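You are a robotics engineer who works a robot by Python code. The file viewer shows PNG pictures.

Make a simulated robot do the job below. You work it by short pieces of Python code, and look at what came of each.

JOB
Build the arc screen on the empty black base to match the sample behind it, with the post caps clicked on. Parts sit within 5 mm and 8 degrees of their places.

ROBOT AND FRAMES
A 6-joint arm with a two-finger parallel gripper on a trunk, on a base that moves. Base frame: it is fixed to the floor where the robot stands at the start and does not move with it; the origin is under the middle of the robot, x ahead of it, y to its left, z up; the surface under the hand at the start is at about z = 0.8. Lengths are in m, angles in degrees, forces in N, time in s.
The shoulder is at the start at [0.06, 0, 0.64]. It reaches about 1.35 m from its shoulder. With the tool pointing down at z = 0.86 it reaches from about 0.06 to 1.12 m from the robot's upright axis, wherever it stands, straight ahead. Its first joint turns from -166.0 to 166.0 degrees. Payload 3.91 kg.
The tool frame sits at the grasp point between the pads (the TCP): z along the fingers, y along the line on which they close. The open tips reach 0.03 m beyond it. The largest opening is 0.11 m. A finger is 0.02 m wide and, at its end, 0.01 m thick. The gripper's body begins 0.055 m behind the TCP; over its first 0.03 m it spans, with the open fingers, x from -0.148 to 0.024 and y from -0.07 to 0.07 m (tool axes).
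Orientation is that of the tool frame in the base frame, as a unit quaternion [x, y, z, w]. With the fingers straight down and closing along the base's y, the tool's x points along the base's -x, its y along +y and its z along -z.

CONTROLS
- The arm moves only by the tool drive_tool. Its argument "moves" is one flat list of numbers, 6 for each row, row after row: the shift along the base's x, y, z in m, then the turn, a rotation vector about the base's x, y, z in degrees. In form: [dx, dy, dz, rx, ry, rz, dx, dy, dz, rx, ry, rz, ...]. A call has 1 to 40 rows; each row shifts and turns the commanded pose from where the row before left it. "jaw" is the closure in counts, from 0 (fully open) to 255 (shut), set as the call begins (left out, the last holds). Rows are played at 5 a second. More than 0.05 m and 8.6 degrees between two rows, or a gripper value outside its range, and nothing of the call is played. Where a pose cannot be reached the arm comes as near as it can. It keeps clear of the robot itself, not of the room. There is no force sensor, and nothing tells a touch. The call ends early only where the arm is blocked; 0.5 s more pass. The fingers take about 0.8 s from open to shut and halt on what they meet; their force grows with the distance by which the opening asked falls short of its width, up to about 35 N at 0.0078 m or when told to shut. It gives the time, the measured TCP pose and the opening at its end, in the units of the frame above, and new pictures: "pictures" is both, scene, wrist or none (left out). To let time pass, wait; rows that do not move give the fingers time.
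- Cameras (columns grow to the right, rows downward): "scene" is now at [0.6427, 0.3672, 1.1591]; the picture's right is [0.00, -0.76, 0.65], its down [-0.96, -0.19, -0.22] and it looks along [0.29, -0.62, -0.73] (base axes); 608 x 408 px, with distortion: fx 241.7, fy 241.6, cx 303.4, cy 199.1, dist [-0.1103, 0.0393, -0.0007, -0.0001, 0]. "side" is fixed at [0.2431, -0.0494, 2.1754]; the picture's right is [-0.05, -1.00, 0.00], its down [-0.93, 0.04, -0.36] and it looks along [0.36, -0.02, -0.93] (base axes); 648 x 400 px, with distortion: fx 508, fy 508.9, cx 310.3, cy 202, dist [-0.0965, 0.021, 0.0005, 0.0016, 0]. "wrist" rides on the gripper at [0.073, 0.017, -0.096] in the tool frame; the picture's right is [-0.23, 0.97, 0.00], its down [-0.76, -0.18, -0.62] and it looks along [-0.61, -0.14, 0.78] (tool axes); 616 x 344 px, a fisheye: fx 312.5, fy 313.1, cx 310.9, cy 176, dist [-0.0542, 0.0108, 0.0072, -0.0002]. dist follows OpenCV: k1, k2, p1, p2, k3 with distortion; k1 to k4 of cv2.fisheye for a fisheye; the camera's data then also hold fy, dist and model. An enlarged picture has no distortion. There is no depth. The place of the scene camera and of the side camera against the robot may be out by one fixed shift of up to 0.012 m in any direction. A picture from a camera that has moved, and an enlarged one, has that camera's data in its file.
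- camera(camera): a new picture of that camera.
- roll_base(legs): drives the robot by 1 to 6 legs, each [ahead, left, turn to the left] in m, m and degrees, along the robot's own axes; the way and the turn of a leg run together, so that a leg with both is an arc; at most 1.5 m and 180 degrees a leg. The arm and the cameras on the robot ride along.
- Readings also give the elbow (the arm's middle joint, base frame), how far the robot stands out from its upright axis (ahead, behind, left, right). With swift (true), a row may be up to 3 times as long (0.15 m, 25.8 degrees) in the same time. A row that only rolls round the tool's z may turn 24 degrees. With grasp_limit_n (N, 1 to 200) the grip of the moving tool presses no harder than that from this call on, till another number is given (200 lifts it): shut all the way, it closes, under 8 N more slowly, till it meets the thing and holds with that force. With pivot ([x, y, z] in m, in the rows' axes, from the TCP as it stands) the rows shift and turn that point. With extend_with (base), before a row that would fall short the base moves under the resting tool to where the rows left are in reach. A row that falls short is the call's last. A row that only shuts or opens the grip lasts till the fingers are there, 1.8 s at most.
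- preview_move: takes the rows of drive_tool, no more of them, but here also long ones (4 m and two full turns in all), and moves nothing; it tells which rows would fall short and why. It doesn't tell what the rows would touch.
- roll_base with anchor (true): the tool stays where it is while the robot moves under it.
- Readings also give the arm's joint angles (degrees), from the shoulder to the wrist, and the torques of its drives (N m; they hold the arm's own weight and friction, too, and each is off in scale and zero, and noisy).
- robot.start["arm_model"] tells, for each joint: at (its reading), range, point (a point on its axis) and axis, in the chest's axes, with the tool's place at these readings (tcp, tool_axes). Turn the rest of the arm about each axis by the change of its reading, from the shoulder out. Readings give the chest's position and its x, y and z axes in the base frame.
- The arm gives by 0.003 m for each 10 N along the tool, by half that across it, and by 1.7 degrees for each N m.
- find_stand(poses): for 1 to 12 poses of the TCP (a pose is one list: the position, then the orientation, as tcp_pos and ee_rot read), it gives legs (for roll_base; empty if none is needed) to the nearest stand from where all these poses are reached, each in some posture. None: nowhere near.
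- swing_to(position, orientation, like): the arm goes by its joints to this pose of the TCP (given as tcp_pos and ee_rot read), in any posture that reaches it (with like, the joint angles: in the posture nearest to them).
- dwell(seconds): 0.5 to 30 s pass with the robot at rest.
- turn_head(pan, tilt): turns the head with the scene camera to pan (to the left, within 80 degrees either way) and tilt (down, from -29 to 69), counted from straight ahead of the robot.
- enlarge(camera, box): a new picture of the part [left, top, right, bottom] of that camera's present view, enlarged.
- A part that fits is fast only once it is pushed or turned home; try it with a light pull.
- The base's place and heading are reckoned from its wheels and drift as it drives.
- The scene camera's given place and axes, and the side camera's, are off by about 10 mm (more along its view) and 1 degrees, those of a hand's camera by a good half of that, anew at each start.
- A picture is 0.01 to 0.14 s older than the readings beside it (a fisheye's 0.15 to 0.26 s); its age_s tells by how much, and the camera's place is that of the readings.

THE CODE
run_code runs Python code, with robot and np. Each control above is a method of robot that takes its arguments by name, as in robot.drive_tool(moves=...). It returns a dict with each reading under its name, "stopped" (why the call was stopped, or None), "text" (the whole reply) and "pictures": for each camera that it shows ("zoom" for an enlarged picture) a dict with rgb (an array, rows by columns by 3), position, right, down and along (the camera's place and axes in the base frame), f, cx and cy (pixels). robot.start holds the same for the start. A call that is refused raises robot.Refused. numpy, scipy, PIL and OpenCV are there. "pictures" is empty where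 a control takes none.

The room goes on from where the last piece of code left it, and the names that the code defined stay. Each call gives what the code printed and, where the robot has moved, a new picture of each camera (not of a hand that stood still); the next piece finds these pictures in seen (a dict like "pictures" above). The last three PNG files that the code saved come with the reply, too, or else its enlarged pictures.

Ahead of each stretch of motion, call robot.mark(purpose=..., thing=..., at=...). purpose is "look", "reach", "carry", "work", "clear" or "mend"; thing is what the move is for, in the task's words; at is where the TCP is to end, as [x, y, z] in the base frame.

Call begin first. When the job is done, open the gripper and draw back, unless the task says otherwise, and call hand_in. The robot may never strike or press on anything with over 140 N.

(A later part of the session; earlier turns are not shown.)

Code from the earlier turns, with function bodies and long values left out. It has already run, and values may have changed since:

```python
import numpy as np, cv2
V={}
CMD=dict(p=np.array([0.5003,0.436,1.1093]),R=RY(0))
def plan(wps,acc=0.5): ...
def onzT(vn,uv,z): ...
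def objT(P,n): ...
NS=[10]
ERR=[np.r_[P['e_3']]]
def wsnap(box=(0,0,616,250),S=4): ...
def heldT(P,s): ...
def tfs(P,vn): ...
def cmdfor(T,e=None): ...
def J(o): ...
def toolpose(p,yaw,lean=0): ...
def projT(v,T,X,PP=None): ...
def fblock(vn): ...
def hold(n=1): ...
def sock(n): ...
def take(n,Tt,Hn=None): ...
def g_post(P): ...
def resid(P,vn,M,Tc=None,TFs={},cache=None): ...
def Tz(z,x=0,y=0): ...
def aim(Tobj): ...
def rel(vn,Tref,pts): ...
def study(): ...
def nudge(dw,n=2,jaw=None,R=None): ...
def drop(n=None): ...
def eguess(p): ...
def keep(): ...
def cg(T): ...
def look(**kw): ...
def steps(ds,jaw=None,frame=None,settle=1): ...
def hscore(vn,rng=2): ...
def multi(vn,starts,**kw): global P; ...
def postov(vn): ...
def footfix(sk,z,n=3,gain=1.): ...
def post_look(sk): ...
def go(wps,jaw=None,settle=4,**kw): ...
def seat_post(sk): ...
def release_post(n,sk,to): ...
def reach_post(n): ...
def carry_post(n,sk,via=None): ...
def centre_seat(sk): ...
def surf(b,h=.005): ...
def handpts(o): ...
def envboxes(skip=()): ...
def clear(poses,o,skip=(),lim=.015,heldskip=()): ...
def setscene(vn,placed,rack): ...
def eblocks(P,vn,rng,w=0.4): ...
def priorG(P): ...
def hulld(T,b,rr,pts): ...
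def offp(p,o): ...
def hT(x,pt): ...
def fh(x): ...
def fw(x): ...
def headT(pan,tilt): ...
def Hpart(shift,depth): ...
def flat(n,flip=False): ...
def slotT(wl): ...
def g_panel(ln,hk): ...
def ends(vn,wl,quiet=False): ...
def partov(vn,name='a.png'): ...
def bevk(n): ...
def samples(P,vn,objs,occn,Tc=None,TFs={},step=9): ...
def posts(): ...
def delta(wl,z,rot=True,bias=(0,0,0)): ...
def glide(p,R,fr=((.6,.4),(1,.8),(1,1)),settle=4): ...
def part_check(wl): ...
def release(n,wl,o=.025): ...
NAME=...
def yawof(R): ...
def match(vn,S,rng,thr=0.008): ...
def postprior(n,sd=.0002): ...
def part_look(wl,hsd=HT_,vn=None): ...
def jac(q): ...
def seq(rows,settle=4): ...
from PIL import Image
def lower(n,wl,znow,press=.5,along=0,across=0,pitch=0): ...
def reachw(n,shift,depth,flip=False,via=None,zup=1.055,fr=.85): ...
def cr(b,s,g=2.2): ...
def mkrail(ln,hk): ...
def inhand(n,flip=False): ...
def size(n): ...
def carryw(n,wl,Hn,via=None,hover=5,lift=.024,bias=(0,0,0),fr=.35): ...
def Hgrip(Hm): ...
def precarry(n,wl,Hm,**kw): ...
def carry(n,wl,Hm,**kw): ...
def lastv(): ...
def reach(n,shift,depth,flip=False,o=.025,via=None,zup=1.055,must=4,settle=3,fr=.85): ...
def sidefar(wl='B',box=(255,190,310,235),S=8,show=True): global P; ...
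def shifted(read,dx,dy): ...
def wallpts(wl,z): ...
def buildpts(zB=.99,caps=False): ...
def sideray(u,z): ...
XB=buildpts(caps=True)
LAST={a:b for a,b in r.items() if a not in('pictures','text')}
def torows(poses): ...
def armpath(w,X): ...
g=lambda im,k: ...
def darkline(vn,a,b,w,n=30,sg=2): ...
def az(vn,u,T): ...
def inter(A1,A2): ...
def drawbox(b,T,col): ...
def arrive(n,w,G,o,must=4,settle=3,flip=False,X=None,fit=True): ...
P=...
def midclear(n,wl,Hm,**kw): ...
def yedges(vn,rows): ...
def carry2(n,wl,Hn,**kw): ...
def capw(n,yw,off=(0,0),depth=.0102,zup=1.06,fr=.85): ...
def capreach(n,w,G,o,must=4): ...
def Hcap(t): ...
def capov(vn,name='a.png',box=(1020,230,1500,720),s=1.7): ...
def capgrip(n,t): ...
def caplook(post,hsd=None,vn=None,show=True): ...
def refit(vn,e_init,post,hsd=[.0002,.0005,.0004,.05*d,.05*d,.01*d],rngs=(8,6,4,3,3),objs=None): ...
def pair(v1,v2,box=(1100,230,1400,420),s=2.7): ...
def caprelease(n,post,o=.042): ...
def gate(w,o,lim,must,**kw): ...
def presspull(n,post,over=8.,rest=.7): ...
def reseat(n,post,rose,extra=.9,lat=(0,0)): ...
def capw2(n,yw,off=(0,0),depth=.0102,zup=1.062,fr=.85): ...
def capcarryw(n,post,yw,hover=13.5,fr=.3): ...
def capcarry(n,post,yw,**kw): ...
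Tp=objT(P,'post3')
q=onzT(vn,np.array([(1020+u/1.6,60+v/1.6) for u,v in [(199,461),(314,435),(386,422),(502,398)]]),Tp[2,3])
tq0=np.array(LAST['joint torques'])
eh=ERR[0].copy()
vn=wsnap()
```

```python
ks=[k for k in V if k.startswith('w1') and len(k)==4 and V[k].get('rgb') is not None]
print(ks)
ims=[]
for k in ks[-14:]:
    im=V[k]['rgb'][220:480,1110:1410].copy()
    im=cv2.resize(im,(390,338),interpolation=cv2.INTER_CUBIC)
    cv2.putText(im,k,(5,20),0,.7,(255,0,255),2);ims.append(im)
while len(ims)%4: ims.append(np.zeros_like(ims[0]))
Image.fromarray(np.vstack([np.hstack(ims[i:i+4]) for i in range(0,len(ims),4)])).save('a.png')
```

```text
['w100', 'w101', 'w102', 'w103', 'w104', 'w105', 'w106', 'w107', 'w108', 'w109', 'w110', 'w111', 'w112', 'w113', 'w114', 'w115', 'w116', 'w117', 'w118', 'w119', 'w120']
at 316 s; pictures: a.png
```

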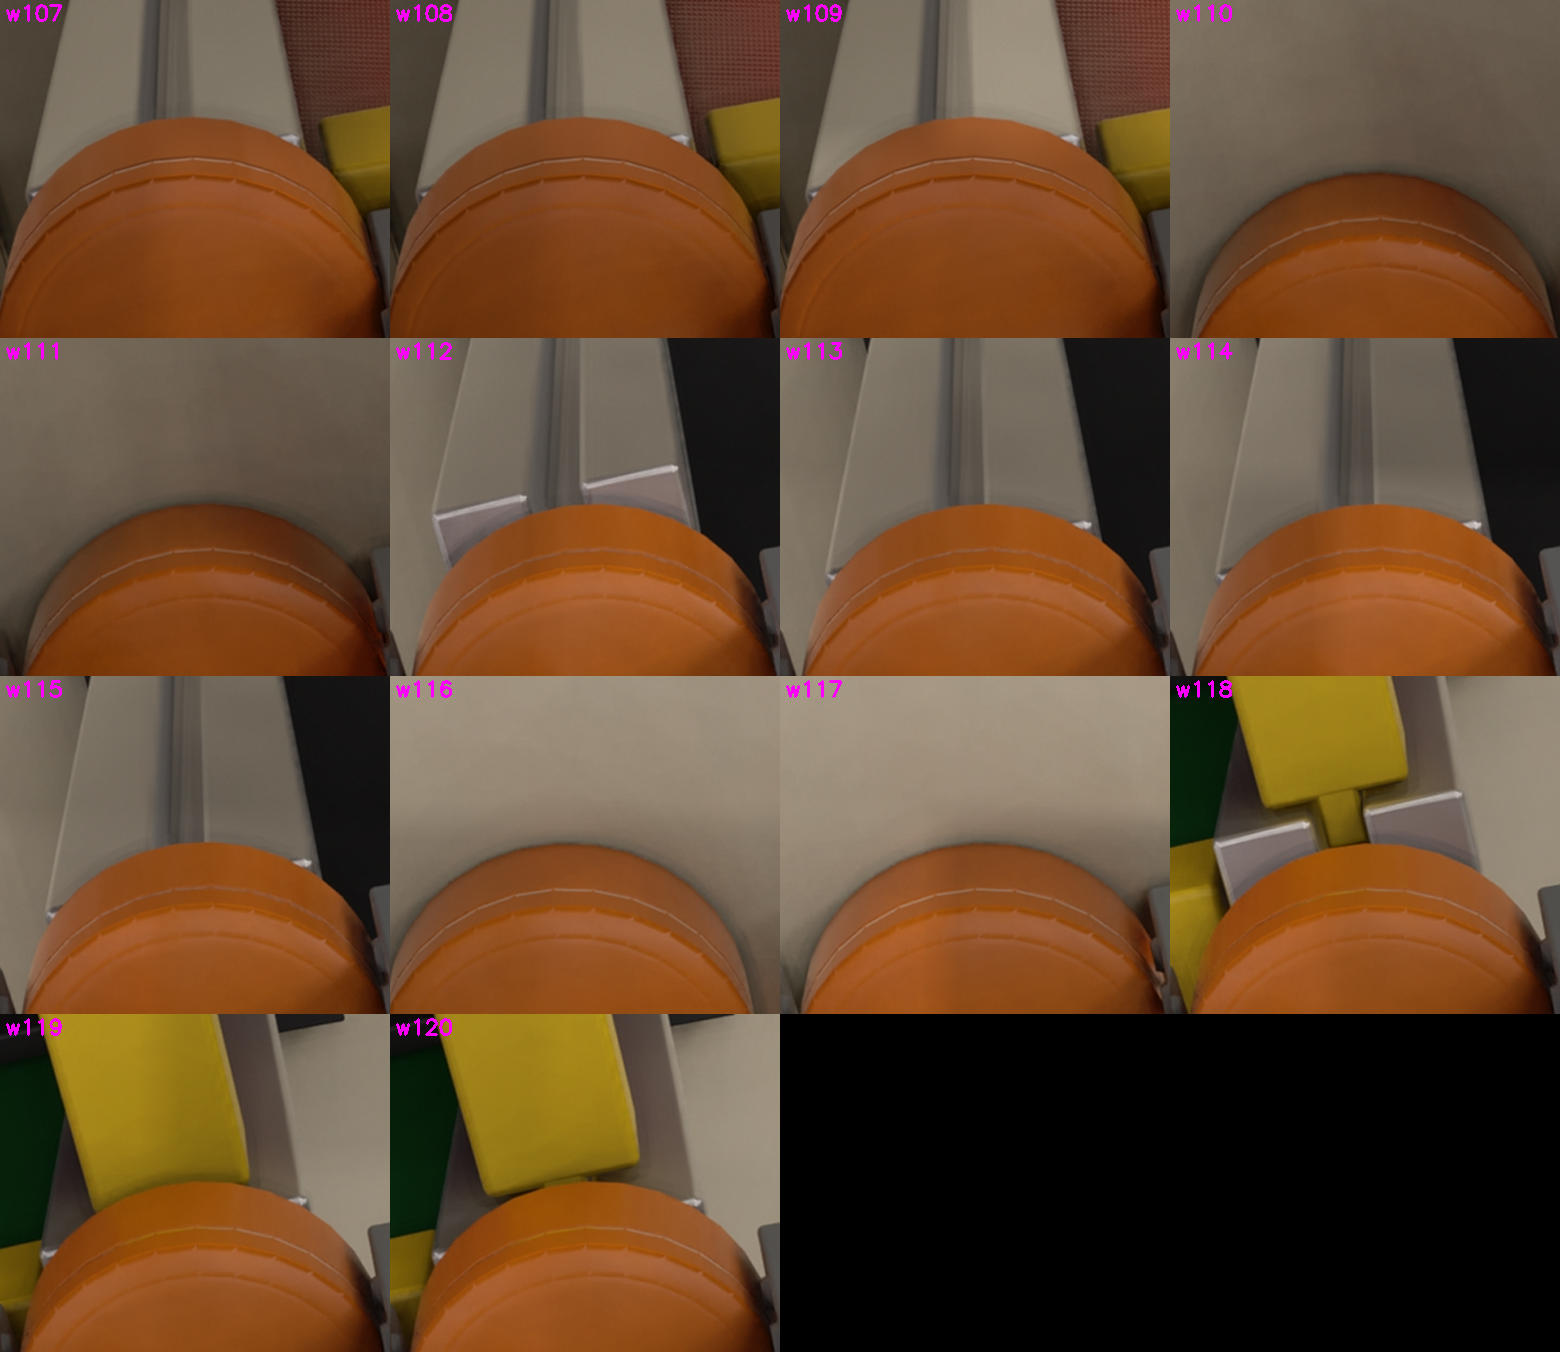

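```python
e0=P['e_%d'%NS[0]].copy()
r=seq([(-.2,0,-1.8,0,0,0),(0,0,-1.4,0,0,0)],settle=2)
vn=wsnap();dl=refit(vn,e0+np.r_[0,0,.0019,0,0,0],'post3',rngs=(12,10,8,6,4,3,3));print('   seated: dtq',(np.array(LAST['joint torques'])-tq0).round(1))
pair('w119',vn,box=(1110,220,1410,480))
```

```text
t 317.1 tcp [0.6633, 0.0092, 1.0255] err mm [-1.5 -4.8  1.7] deg [ 0.25 -0.26  0.15] open 0.0309 stopped None 
   q [21.6, -4.2, 0.0, 99.3, 0.2, 84.7, -26.8] tq [0.33, -19.19, 2.02, -27.98, -0.01, -0.1, -0.01]
w121 n 1073 med 0.46 {'base': '37/0.4', 'sbase': '107/0.4', 'prack': '34/0.3', 'nrack': '121/0.4', 'cap3': '26/1.3', 'g2': '39/0.5', 'g3': '44/1.1', 'r2': '49/0.3', 'gr': '47/0.3', 'k1': '15/0.3', 'k2': '56/0.5', 'k3': '54/0.6', 'y1': '46/1.2', 'y2': '84/0.3', 'y3': '105/0.4', 'cap1': '110/0.3', 'post2': '26/0.9', 'post4': '73/1.6'}
  tool err mm [ 1.65 -0.08  0.63] deg [ 0.33 -0.23  0.29] sd [0.05 0.05 0.06 0.01 0.02 0.01]
  held in tool [ 0.52 -0.43 19.33] d [0.13 0.16 0.73] [0. 0. 0.] sd [0.04 0.09 0.15 0.05 0.05 0.01]
  held in world [ 666.02   13.48 1005.1 ] [-84.94   0.21   0.19]
  CAP bottom [-0.14 -0.13  1.09]
   seated: dtq [ 0.6 -1.   0.2 -0.4 -0.2  0.1  0. ]
at 317 s; pictures: scene, wrist, side, a.png
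```

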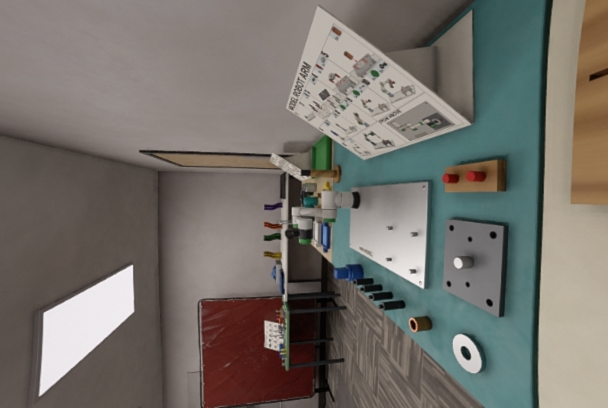

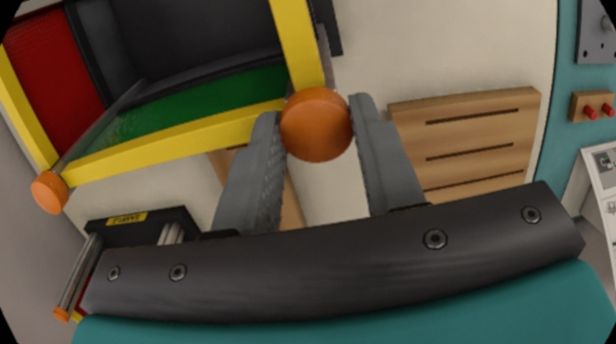

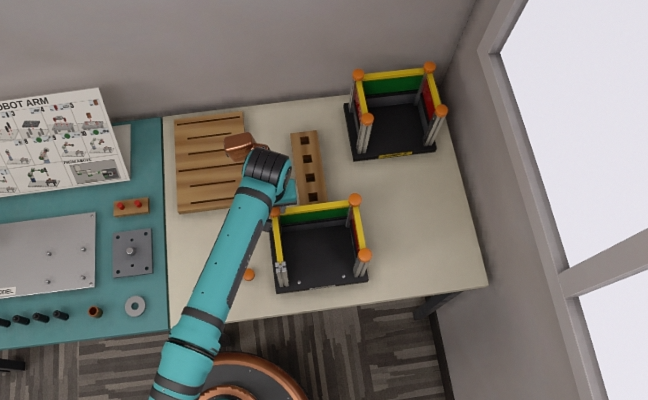

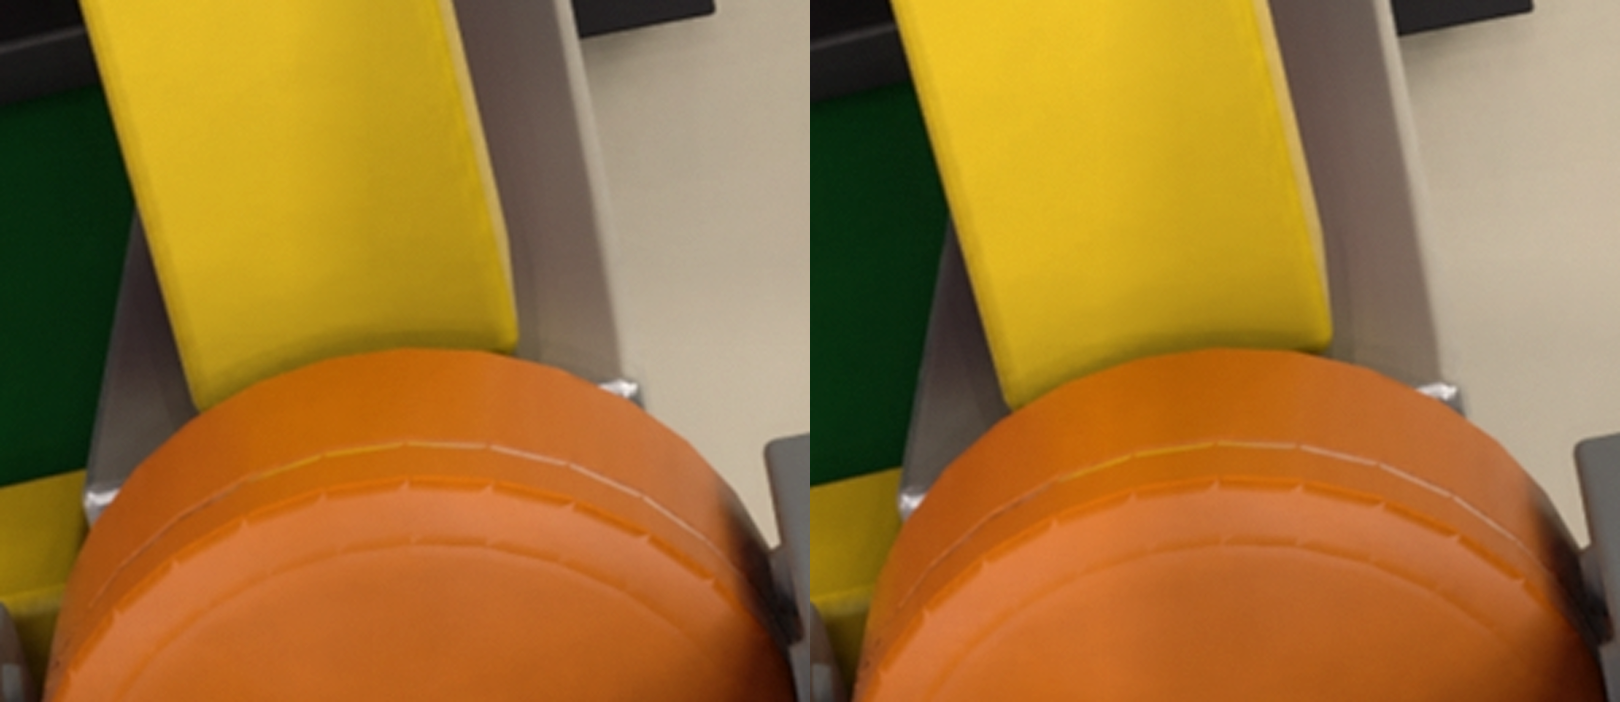

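```python
caprelease('cap1','post3')
G,w=capw2('cap2',4.85)
print([np.round(x['p'],3) for x in w], P['o_post1'][:3])
print(clear(plan(w),.048,lim=.03,skip=('cap2',)))
t=capreach('cap2',w,G,.048)
```

```text
t 317.7 tcp [0.6632, 0.0095, 1.0253] err mm [-1.6 -4.5  1.5] deg [ 0.24 -0.15  0.15] open 0.0414 stopped None 
   q [21.6, -4.2, 0.0, 99.3, 0.2, 84.7, -26.8] tq [-0.08, -17.65, 1.79, -27.5, 0.12, -0.06, -0.02]
[array([0.665, 0.014, 1.062]), array([0.572, 0.085, 1.067]), array([0.555, 0.097, 0.93 ]), array([0.555, 0.097, 0.83 ])] [0.5268 0.0016 0.9911]
{'fing-cap1': (6.8, 0.0), 'fing-post3': (11.9, 0.0), 'fing-r1': (28.6, 0.0), 'fing-gr': (18.6, 0.0), 'fing-y1': (17.5, 0.0), 'fing-y3': (4.6, 0.0), 'rail-post1': (24.9, 0.7), 'rail-y1': (29.7, 0.7), 'body-post1': (24.9, 0.76), 'body-y1': (29.8, 0.76), 'fing-table': (2.1, 1.0), 'fing-base': (27.3, 1.0)}
   clear {'fing-cap1': (6.8, 0.0), 'fing-post3': (11.9, 0.0), 'fing-y3': (4.6, 0.0), 'fing-table': (2.1, 1.0)}
   arm clear: build 46 at 11/12, table edge 207 q end [ 15. -13.   0. 129.  -0.  65. -20.]
t 320.8 tcp [0.5518, 0.0953, 0.8308] err mm [-3.4 -2.2  0.6] deg [ 0.39 -0.13  0.19] open 0.0477 stopped None 
   q [16.5, -13.7, 0.0, 128.7, 0.2, 64.9, -21.7] tq [0.52, -8.34, 2.14, -26.92, 0.16, -0.02, -0.06]
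w122 n 314 med 0.32 {'base': '145/0.7', 'cap2': '80/0.3', 'g1': '20/0.1', 'k1': '1/0.4', 'post1': '68/0.3'}
  tool err mm [-1.04  0.59  0.41] deg [ 0.65 -0.11  0.41] sd [0.1  0.15 0.18 0.12 0.06 0.05]
o_cap2 [555.23  97.53 810.91] [0. 0. 0.]
   cap top in tool [-1.01 -0.79 19.72]
at 321 s; pictures: scene, wrist, side, a.png
```

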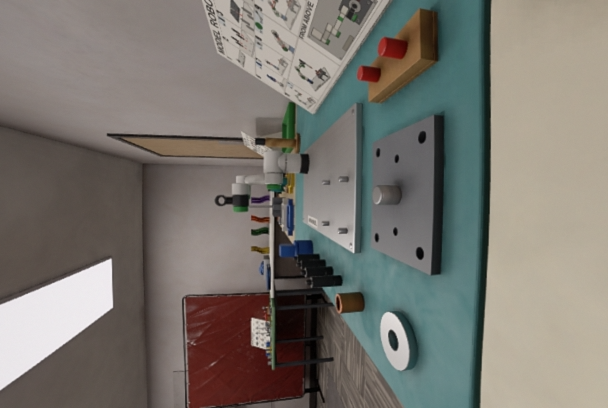

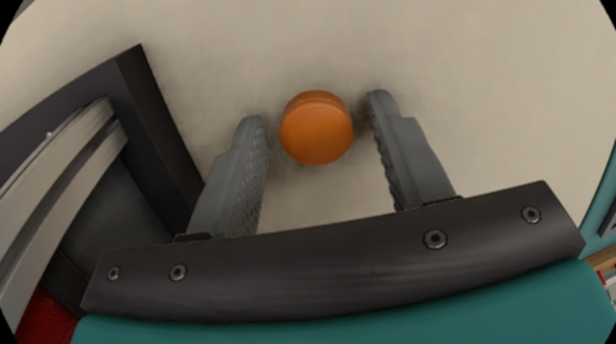

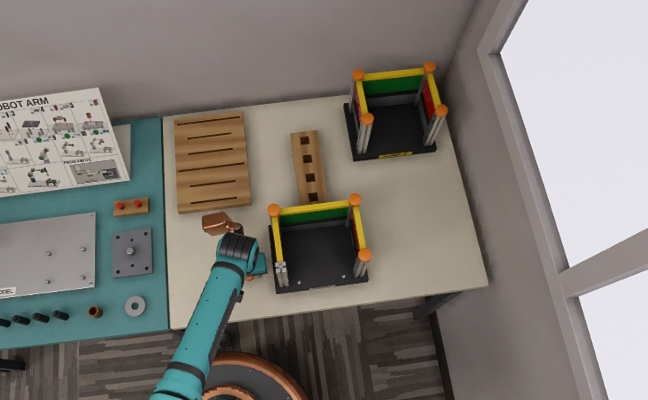

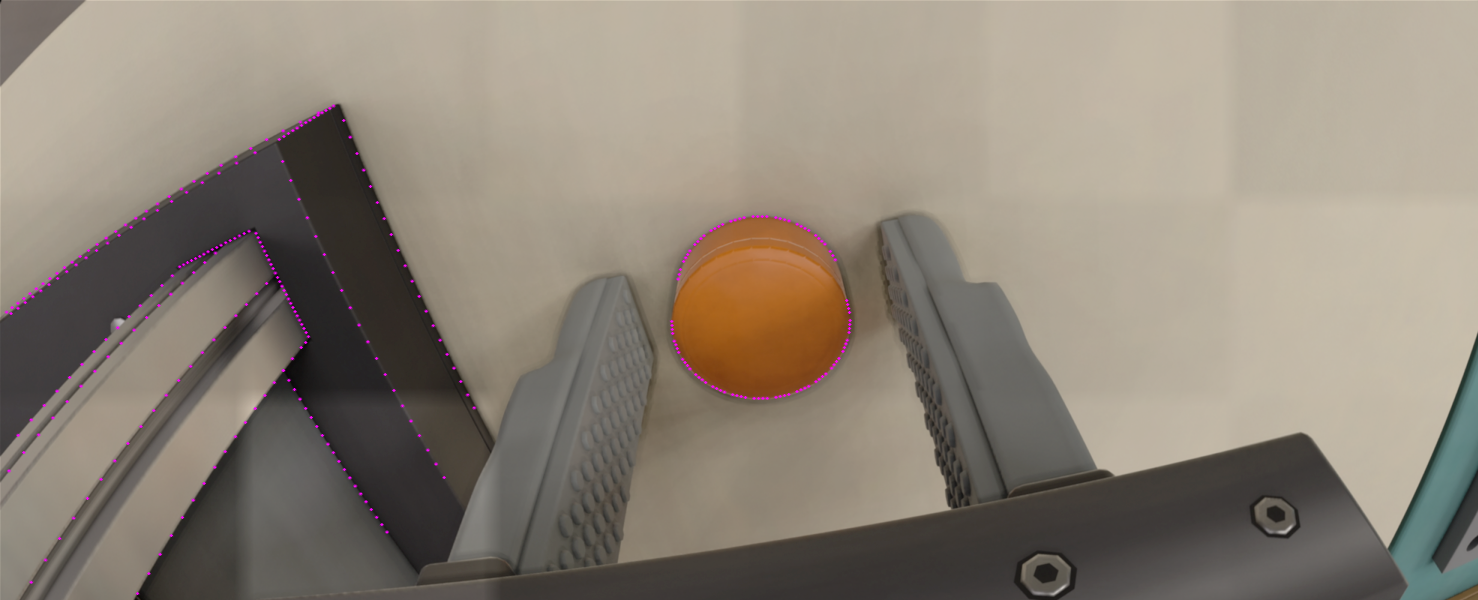

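```python
keep(); capgrip('cap2',t)
for fr in(.1,.15,.3):
    c,w=capcarryw('cap2','post1',4.85,fr=fr);ps=plan(w);k=max(i for i,(p,_) in enumerate(ps) if np.linalg.norm(p[:2]-c['p'][:2])>.012)
    print(fr,len(ps),clear(ps[:k+1],.031,lim=.03,heldskip=('table',)))
```

```text
t 321.6 tcp [0.5519, 0.0949, 0.8308] err mm [-3.3 -2.6  0.6] deg [ 0.39 -0.02  0.19] open 0.0305 stopped None 
   q [16.5, -13.7, 0.0, 128.7, 0.2, 65.0, -21.8] tq [0.27, -7.07, 1.65, -26.35, 0.09, -0.02, 0.0]
w123 n 348 med 0.34 {'base': '154/0.5', 'g1': '23/0.1', 'cap2': '103/0.3', 'post1': '68/0.4'}
  tool err mm [-0.71 -0.34 -1.12] deg [-0.01 -0.14  0.38] sd [0.1  0.17 0.35 0.17 0.06 0.05]
  held in tool [-0.68 -0.44 19.93] d [ 0.14 -0.33 -0.21] [-0.  0. -0.] sd [0.05 0.09 0.16 0.05 0.05 0.01]
  held in world [555.22  96.7  809.17] [-84.88   0.1   -0.18]
0.1 13 {'rail-post1': (26.0, 0.36), 'body-post1': (25.2, 0.29), 'fing-table': (2.1, 0.0), 'held-post1': (29.4, 1.0)}
0.15 13 {'rail-post1': (26.0, 0.36), 'body-post1': (25.2, 0.29), 'fing-table': (2.1, 0.0), 'held-post1': (29.2, 1.0)}
0.3 13 {'rail-post1': (24.9, 0.39), 'body-post1': (25.2, 0.29), 'fing-table': (2.1, 0.0), 'held-post1': (28.9, 1.0)}
at 322 s; pictures: scene, wrist, side, a.png
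```

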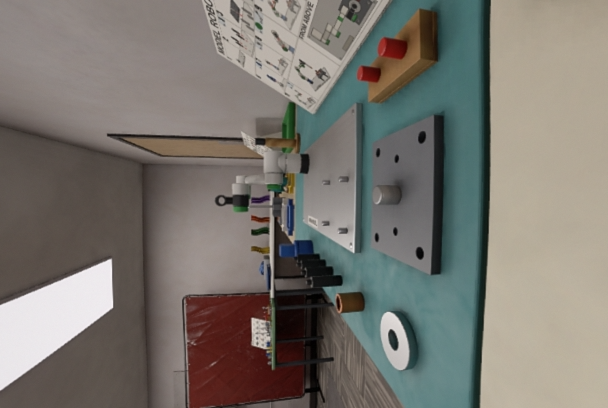

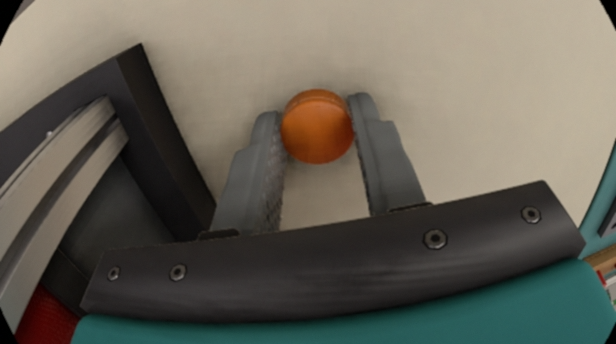

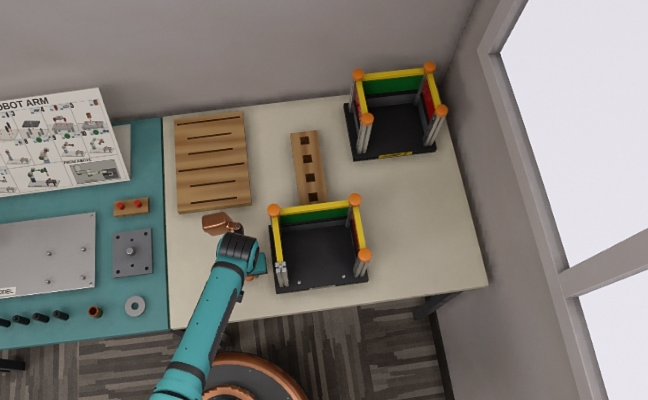

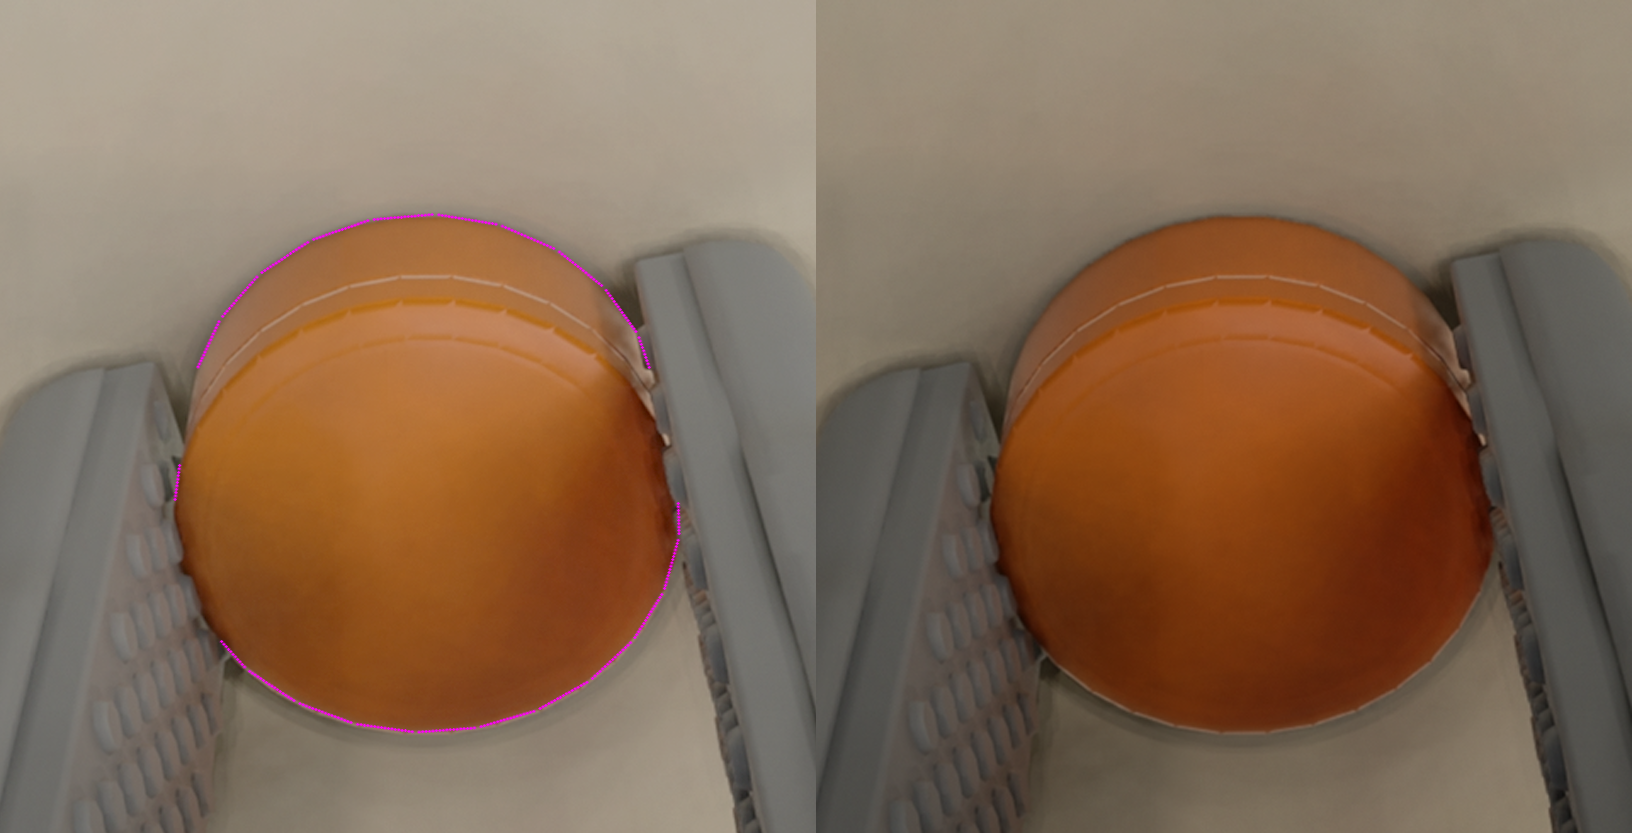

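```python
dl=capcarry('cap2','post1',4.85,fr=.2)
```

```text
on the way {'fing-table': (2.1, 0.0)}
   clear {'fing-table': (2.1, 0.0), 'held-post1': (2.8, 1.0)}
   arm clear: build 50 at 0/13, table edge 229 q end [ 29. -16.  -0. 108.  -0.  87. -34.]
t 324.9 tcp [0.5222, -0.001, 1.0374] err mm [-3.7 -3.   0.6] deg [ 0.41 -0.09  0.28] open 0.0305 stopped None 
   q [29.8, -15.8, 0.0, 108.4, 0.2, 87.4, -35.0] tq [0.85, -6.81, 1.84, -27.97, 0.16, -0.03, -0.04]
w124 n 850 med 0.42 {'base': '181/0.3', 'nrack': '32/0.1', 'cap4': '24/2.0', 'g2': '37/0.1', 'g3': '12/0.4', 'r2': '43/0.4', 'gr': '21/0.6', 'k1': '1/1.7', 'k2': '60/0.4', 'k3': '33/0.4', 'y1': '37/0.8', 'y2': '54/0.4', 'cap2': '104/0.5', 'post2': '162/0.3', 'post4': '49/1.8'}
  tool err mm [0.95 0.   1.02] deg [ 0.5  -0.07  0.44] sd [0.15 0.1  0.12 0.03 0.03 0.03]
  held in tool [-0.73 -0.47 19.8 ] d [ 0.17 -0.28 -0.08] [-0. -0. -0.] sd [0.05 0.08 0.14 0.05 0.05 0.01]
  held in world [ 527.62    1.67 1017.98] [-84.91  -0.01   0.31]
  CAP bottom against post top (base axes, mm) [ 0.85  0.15 13.98] tq -6.81 -27.97
  post edges (right+/down+, mm): [('x', 32, 10, 0.07), ('x', 36, 5, -0.26), ('x', 43, 24, 0.06)]
at 325 s; pictures: scene, wrist, side, a.png
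```

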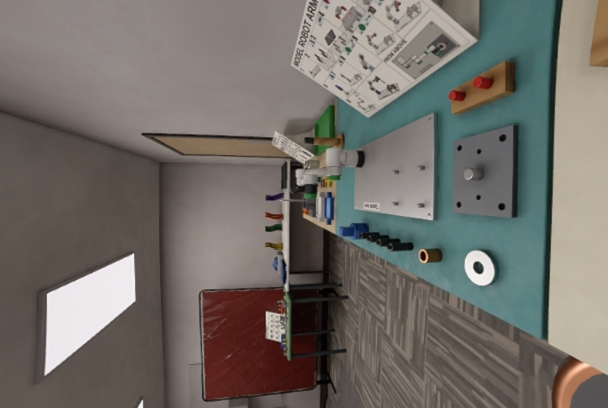

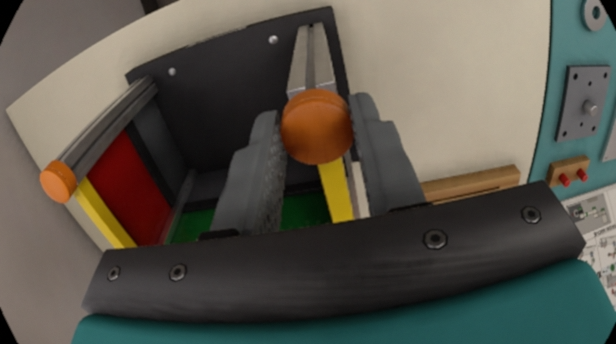

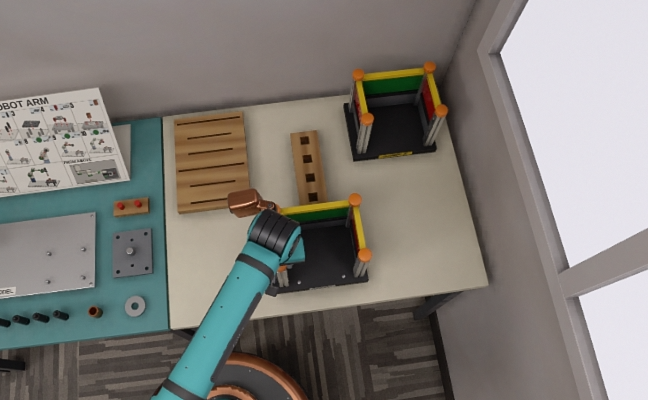

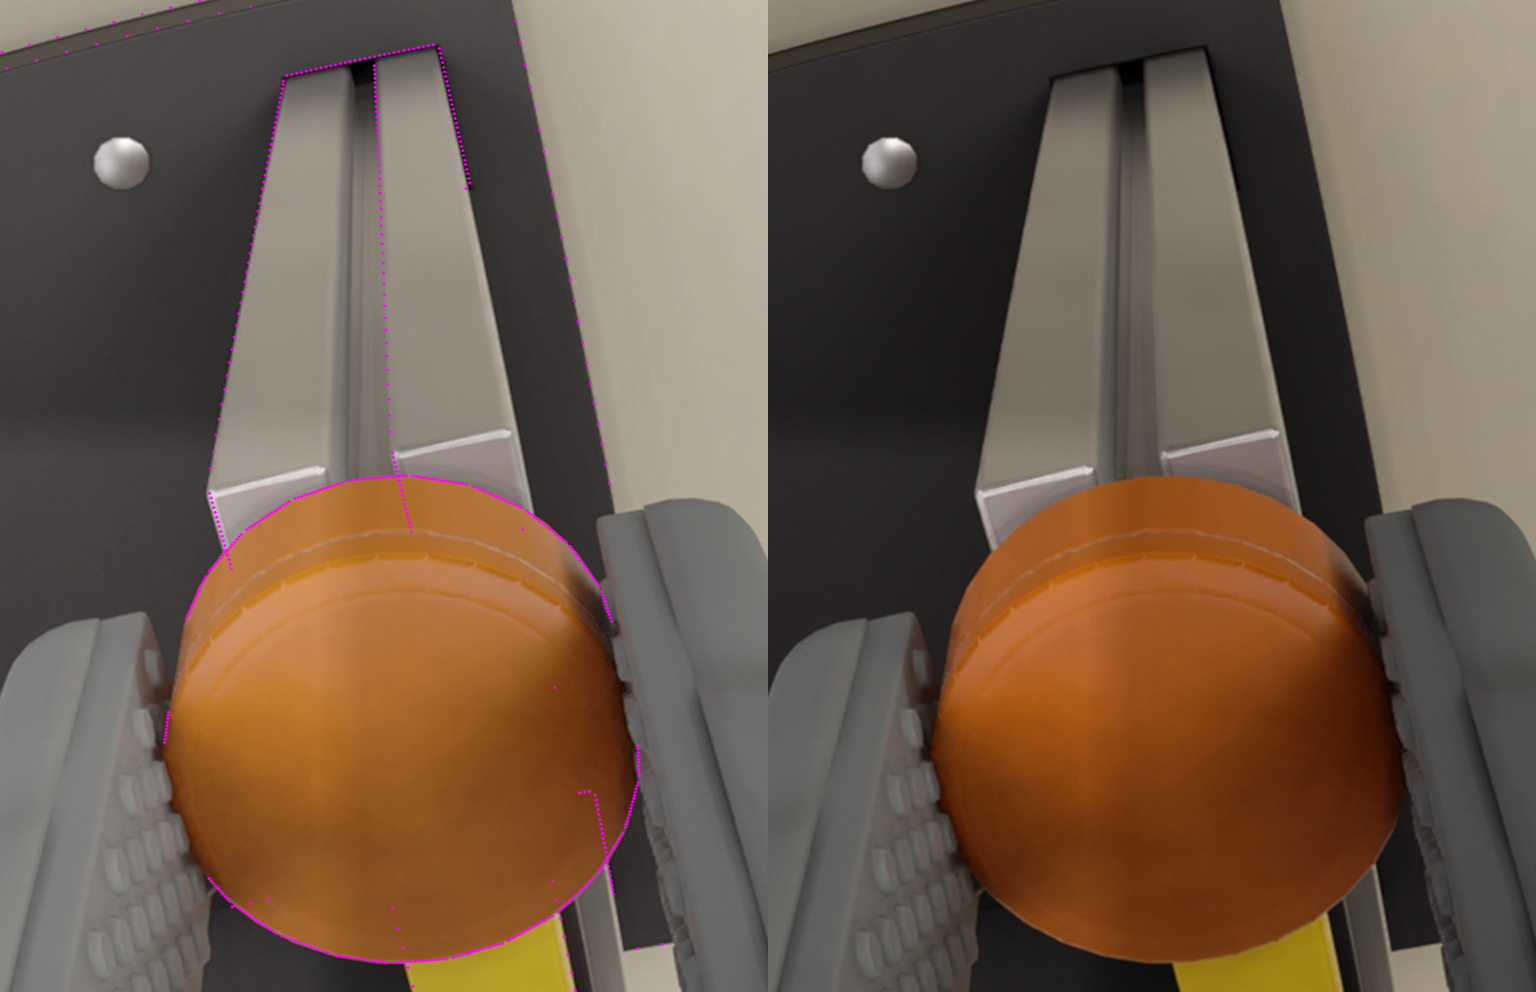

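```python
vn=lastv();Tp=objT(P,'post1')
q=onzT(vn,np.array([(1020+u/1.6,60+v/1.6) for u,v in [(209,492),(324,467),(394,454),(510,431)]]),Tp[2,3])
qq=((np.linalg.inv(Tp)@np.c_[q,np.ones(4)].T).T[:,:3]*1000);print(qq.round(2))
assert abs(qq[:,0].mean()+11.7)<.8
tq0=np.array(LAST['joint torques']); eh=ERR[0].copy()
robot.mark(purpose='carry',thing=NAME['cap2'],at=list(CMD['p']+[-.0005,-.0002,-.0128]))
r=seq([(-.5,-.2,-1,0,0,0),(0,0,-1.5,0,0,0),(0,0,-3.5,0,0,0),(0,0,-4,0,0,0),(0,0,-2.8,0,0,0)],settle=3)
print('dtq',(np.array(LAST['joint torques'])-tq0).round(1))
vn=wsnap(); dl=refit(vn,eh,'post1',rngs=(12,10,8,6,4,3,3)); capov(vn,box=(1020,60,1500,680),s=1.6)
```

```text
[[-11.   -12.04  -0.01]
 [-10.98  -3.03  -0.  ]
 [-10.85   2.37  -0.  ]
 [-10.85  11.31  -0.  ]]
t 326.7 tcp [0.523, -0.0008, 1.0249] err mm [-2.4 -2.6  0.9] deg [ 0.41 -0.09  0.4 ] open 0.0305 stopped None 
   q [29.9, -15.8, 0.0, 109.7, 0.2, 86.1, -35.1] tq [1.04, -6.51, 1.83, -26.39, 0.19, -0.21, -0.04]
dtq [ 0.2  0.3 -0.   1.6  0.  -0.2  0. ]
w125 n 865 med 0.47 {'base': '185/0.4', 'nrack': '29/0.1', 'cap4': '26/1.9', 'g2': '38/0.1', 'g3': '11/0.4', 'r2': '44/0.5', 'gr': '13/0.5', 'k1': '1/1.6', 'k2': '53/0.3', 'k3': '30/0.4', 'y1': '33/0.8', 'y2': '44/0.5', 'cap2': '104/0.6', 'post2': '163/0.3', 'post3': '48/2.1', 'post4': '43/1.9'}
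  tool err mm [ 1.42 -0.53  1.49] deg [ 0.49 -0.1   0.44] sd [0.13 0.09 0.11 0.02 0.03 0.03]
  held in tool [-0.65 -0.47 19.62] d [ 0.17 -0.36  0.1 ] [-0. -0. -0.] sd [0.05 0.1  0.18 0.05 0.05 0.01]
  held in world [ 527.52    0.94 1005.84] [-84.92   0.02   0.3 ]
  CAP bottom [ 0.75 -0.59  1.84]
at 327 s; pictures: scene, wrist, side, a.png
```

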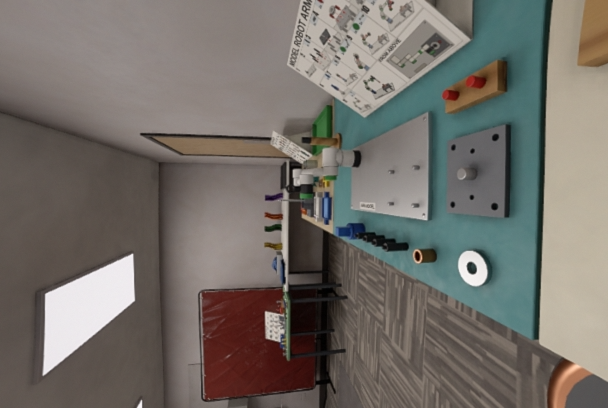

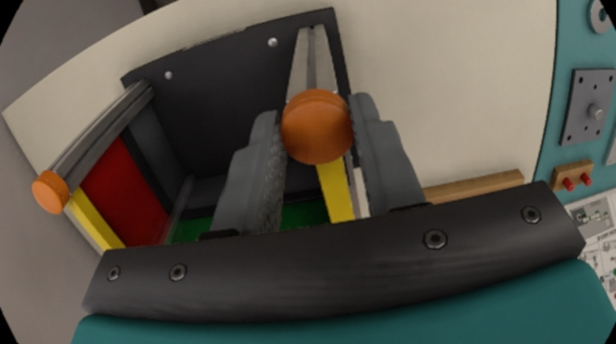

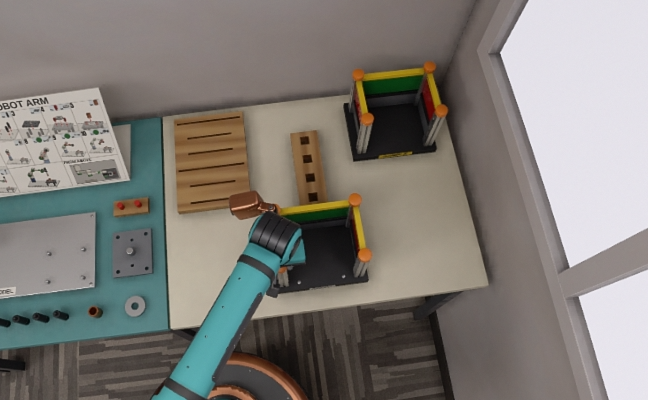

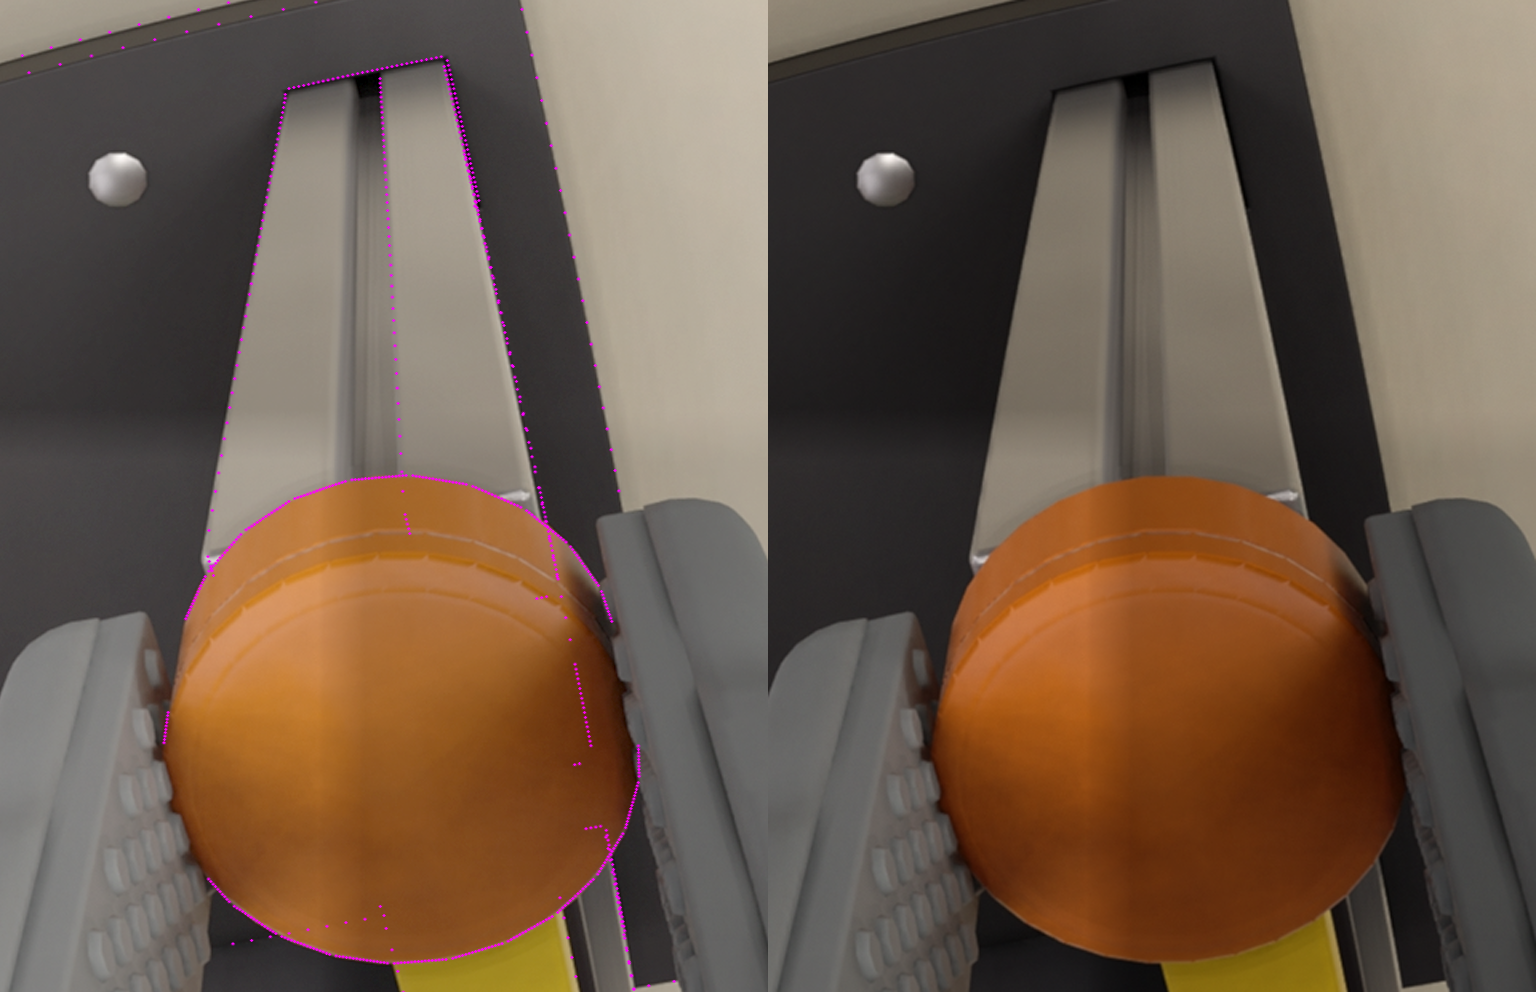

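```python
rose=presspull('cap2','post1',over=8.0,rest=.7)
```

```text
t 327.7 tcp [0.5233, -0.0022, 1.0247] err mm [-2.1 -4.   8.7] deg [ 0.3  -0.09  0.4 ] open 0.0305 stopped None 
   q [29.7, -15.7, 0.0, 109.7, 0.1, 86.0, -34.9] tq [-0.38, 1.91, 1.81, -16.94, 0.44, -0.41, -0.06]
   pressed: dtq [-1.2  8.7 -0.  11.   0.3 -0.4 -0. ]
t 329.2 tcp [0.5232, -0.0024, 1.0281] err mm [-2.2 -4.2  0.9] deg [ 0.41 -0.09  0.4 ] open 0.0305 stopped None 
   q [29.9, -15.9, 0.0, 109.5, 0.2, 86.3, -35.1] tq [0.32, -7.9, 2.11, -28.49, 0.38, -0.07, -0.06]
w126 n 826 med 0.46 {'base': '183/0.6', 'nrack': '29/0.3', 'cap4': '25/1.6', 'g2': '38/0.1', 'g3': '11/0.1', 'r2': '43/0.4', 'gr': '12/0.3', 'k1': '13/2.1', 'k2': '55/0.3', 'k3': '32/0.5', 'y1': '35/0.4', 'y2': '44/0.8', 'cap2': '103/0.6', 'post2': '160/0.3', 'post4': '43/2.1'}
  tool err mm [ 0.97  0.18 -0.1 ] deg [ 0.4  -0.11  0.41] sd [0.15 0.09 0.12 0.03 0.03 0.03]
  held in tool [-0.61 -0.44 19.5 ] d [ 0.14 -0.4   0.22] [-0.   -0.01 -0.  ] sd [0.05 0.1  0.18 0.05 0.05 0.01]
  held in world [ 527.02    1.63 1007.57] [-84.94   0.03   0.22]
  CAP bottom [0.27 0.09 3.56]
   pulled: dtq [-0.5 -1.1  0.3 -0.5  0.2 -0.  -0. ] rose 1.73
at 329 s; pictures: scene, wrist, side, a.png
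```

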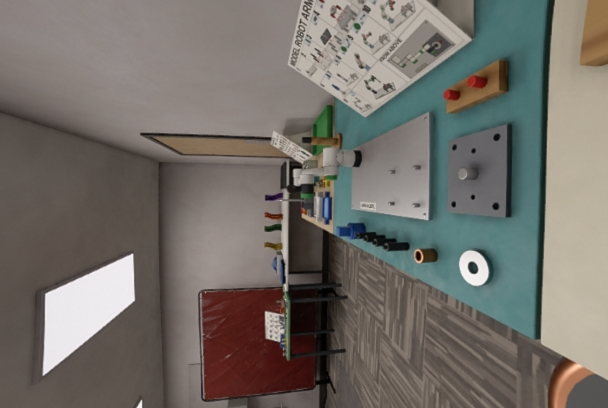

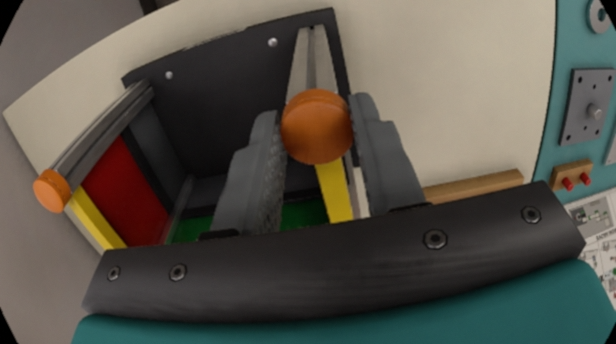

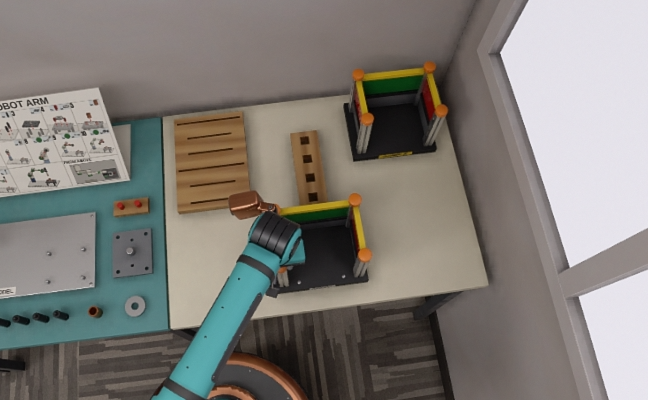

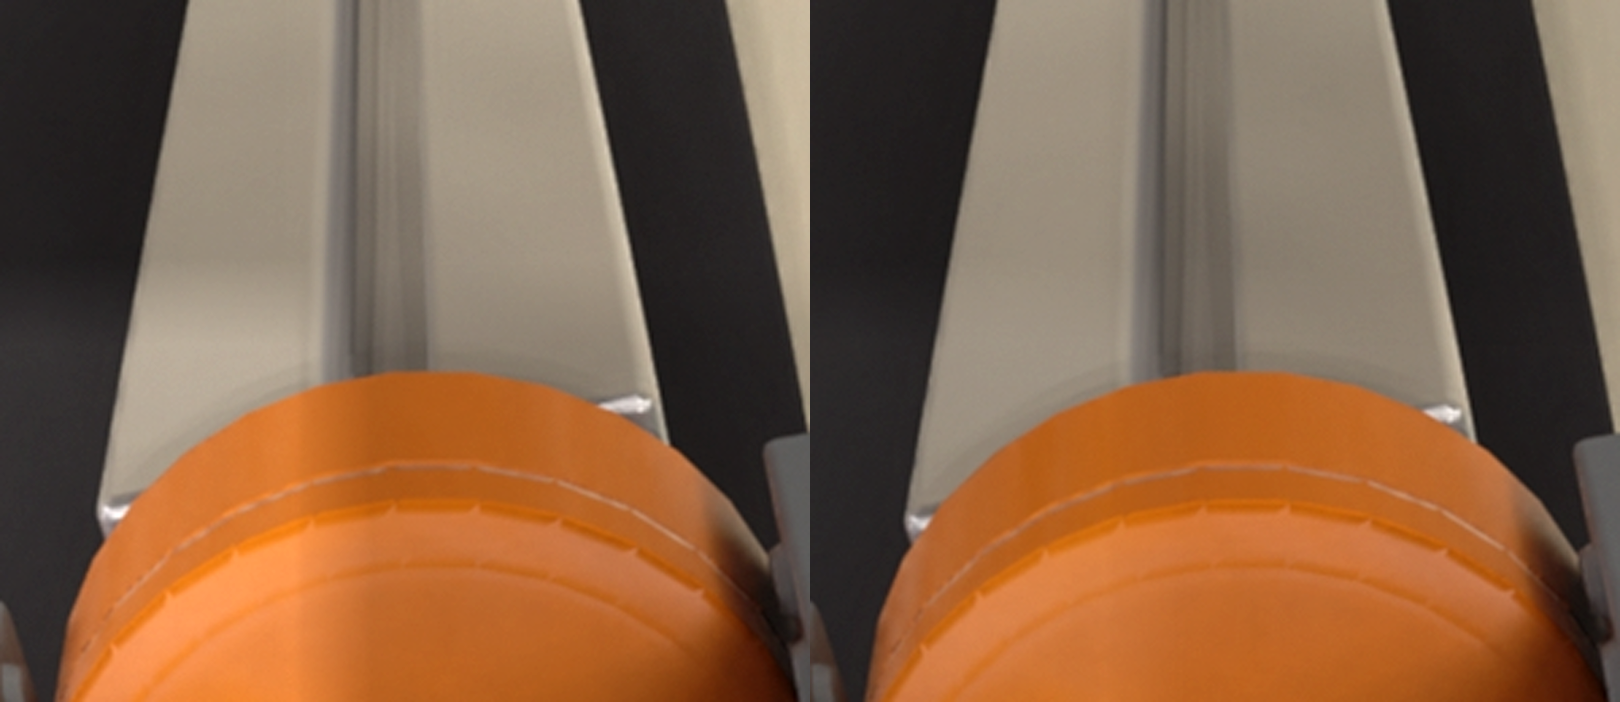

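```python
e0=P['e_%d'%NS[0]].copy()
r=seq([(0,0,-1.9,0,0,0),(0,0,-1.4,0,0,0)],settle=2)
vn=wsnap();dl=refit(vn,e0+np.r_[0,0,.0009,0,0,0],'post1',rngs=(12,10,8,6,4,3,3));print('   seated: dtq',(np.array(LAST['joint torques'])-tq0).round(1))
pair('w125',vn,box=(1110,60,1410,480))
p0=CMD['p']
w=[dict(p=p0+[0,0,.045],b=.02,v=.15),dict(p=p0+[-.07,.14,.12],v=.2)]
print(clear(plan(w),.06,lim=.03,skip=('cap2',),heldskip=('post1','y1','r1')),armpath(w,XB))
```

```text
t 330.2 tcp [0.5237, -0.0019, 1.0247] err mm [-1.7 -3.7  0.8] deg [ 0.18 -0.1   0.4 ] open 0.0305 stopped None 
   q [29.8, -15.8, 0.0, 109.7, 0.1, 86.1, -35.0] tq [-0.15, -5.96, 2.12, -28.13, 0.37, -0.11, -0.05]
w127 n 814 med 0.37 {'base': '185/0.4', 'nrack': '29/0.1', 'cap4': '25/2.0', 'g2': '38/0.1', 'g3': '13/0.4', 'r2': '44/0.5', 'gr': '12/0.3', 'k1': '1/1.8', 'k2': '52/0.4', 'k3': '30/0.4', 'y1': '33/0.8', 'y2': '44/0.6', 'cap2': '104/0.3', 'post2': '161/0.3', 'post4': '43/1.9'}
  tool err mm [ 2.06 -0.16  0.96] deg [0.48 0.   0.46] sd [0.14 0.09 0.11 0.03 0.03 0.03]
  held in tool [-0.54 -0.39 19.3 ] d [ 0.09 -0.47  0.43] [-0.   -0.01 -0.  ] sd [0.04 0.09 0.16 0.05 0.05 0.01]
  held in world [ 528.01    1.36 1005.53] [-84.89  -0.08   0.3 ]
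  CAP bottom [ 1.23 -0.16  1.53]
   seated: dtq [-1.   0.8  0.3 -0.2  0.2 -0.1 -0. ]
   arm clear: build 191 at 0/8, table edge 230 q end [ 13. -25.  -0. 104.  -0. 101. -18.]
{'fing-post1': (18.0, 0.0), 'fing-y1': (24.1, 0.0)} (np.float64(0.1909403330323372), np.float64(0.23031983915146276))
at 330 s; pictures: scene, wrist, side, a.png
```

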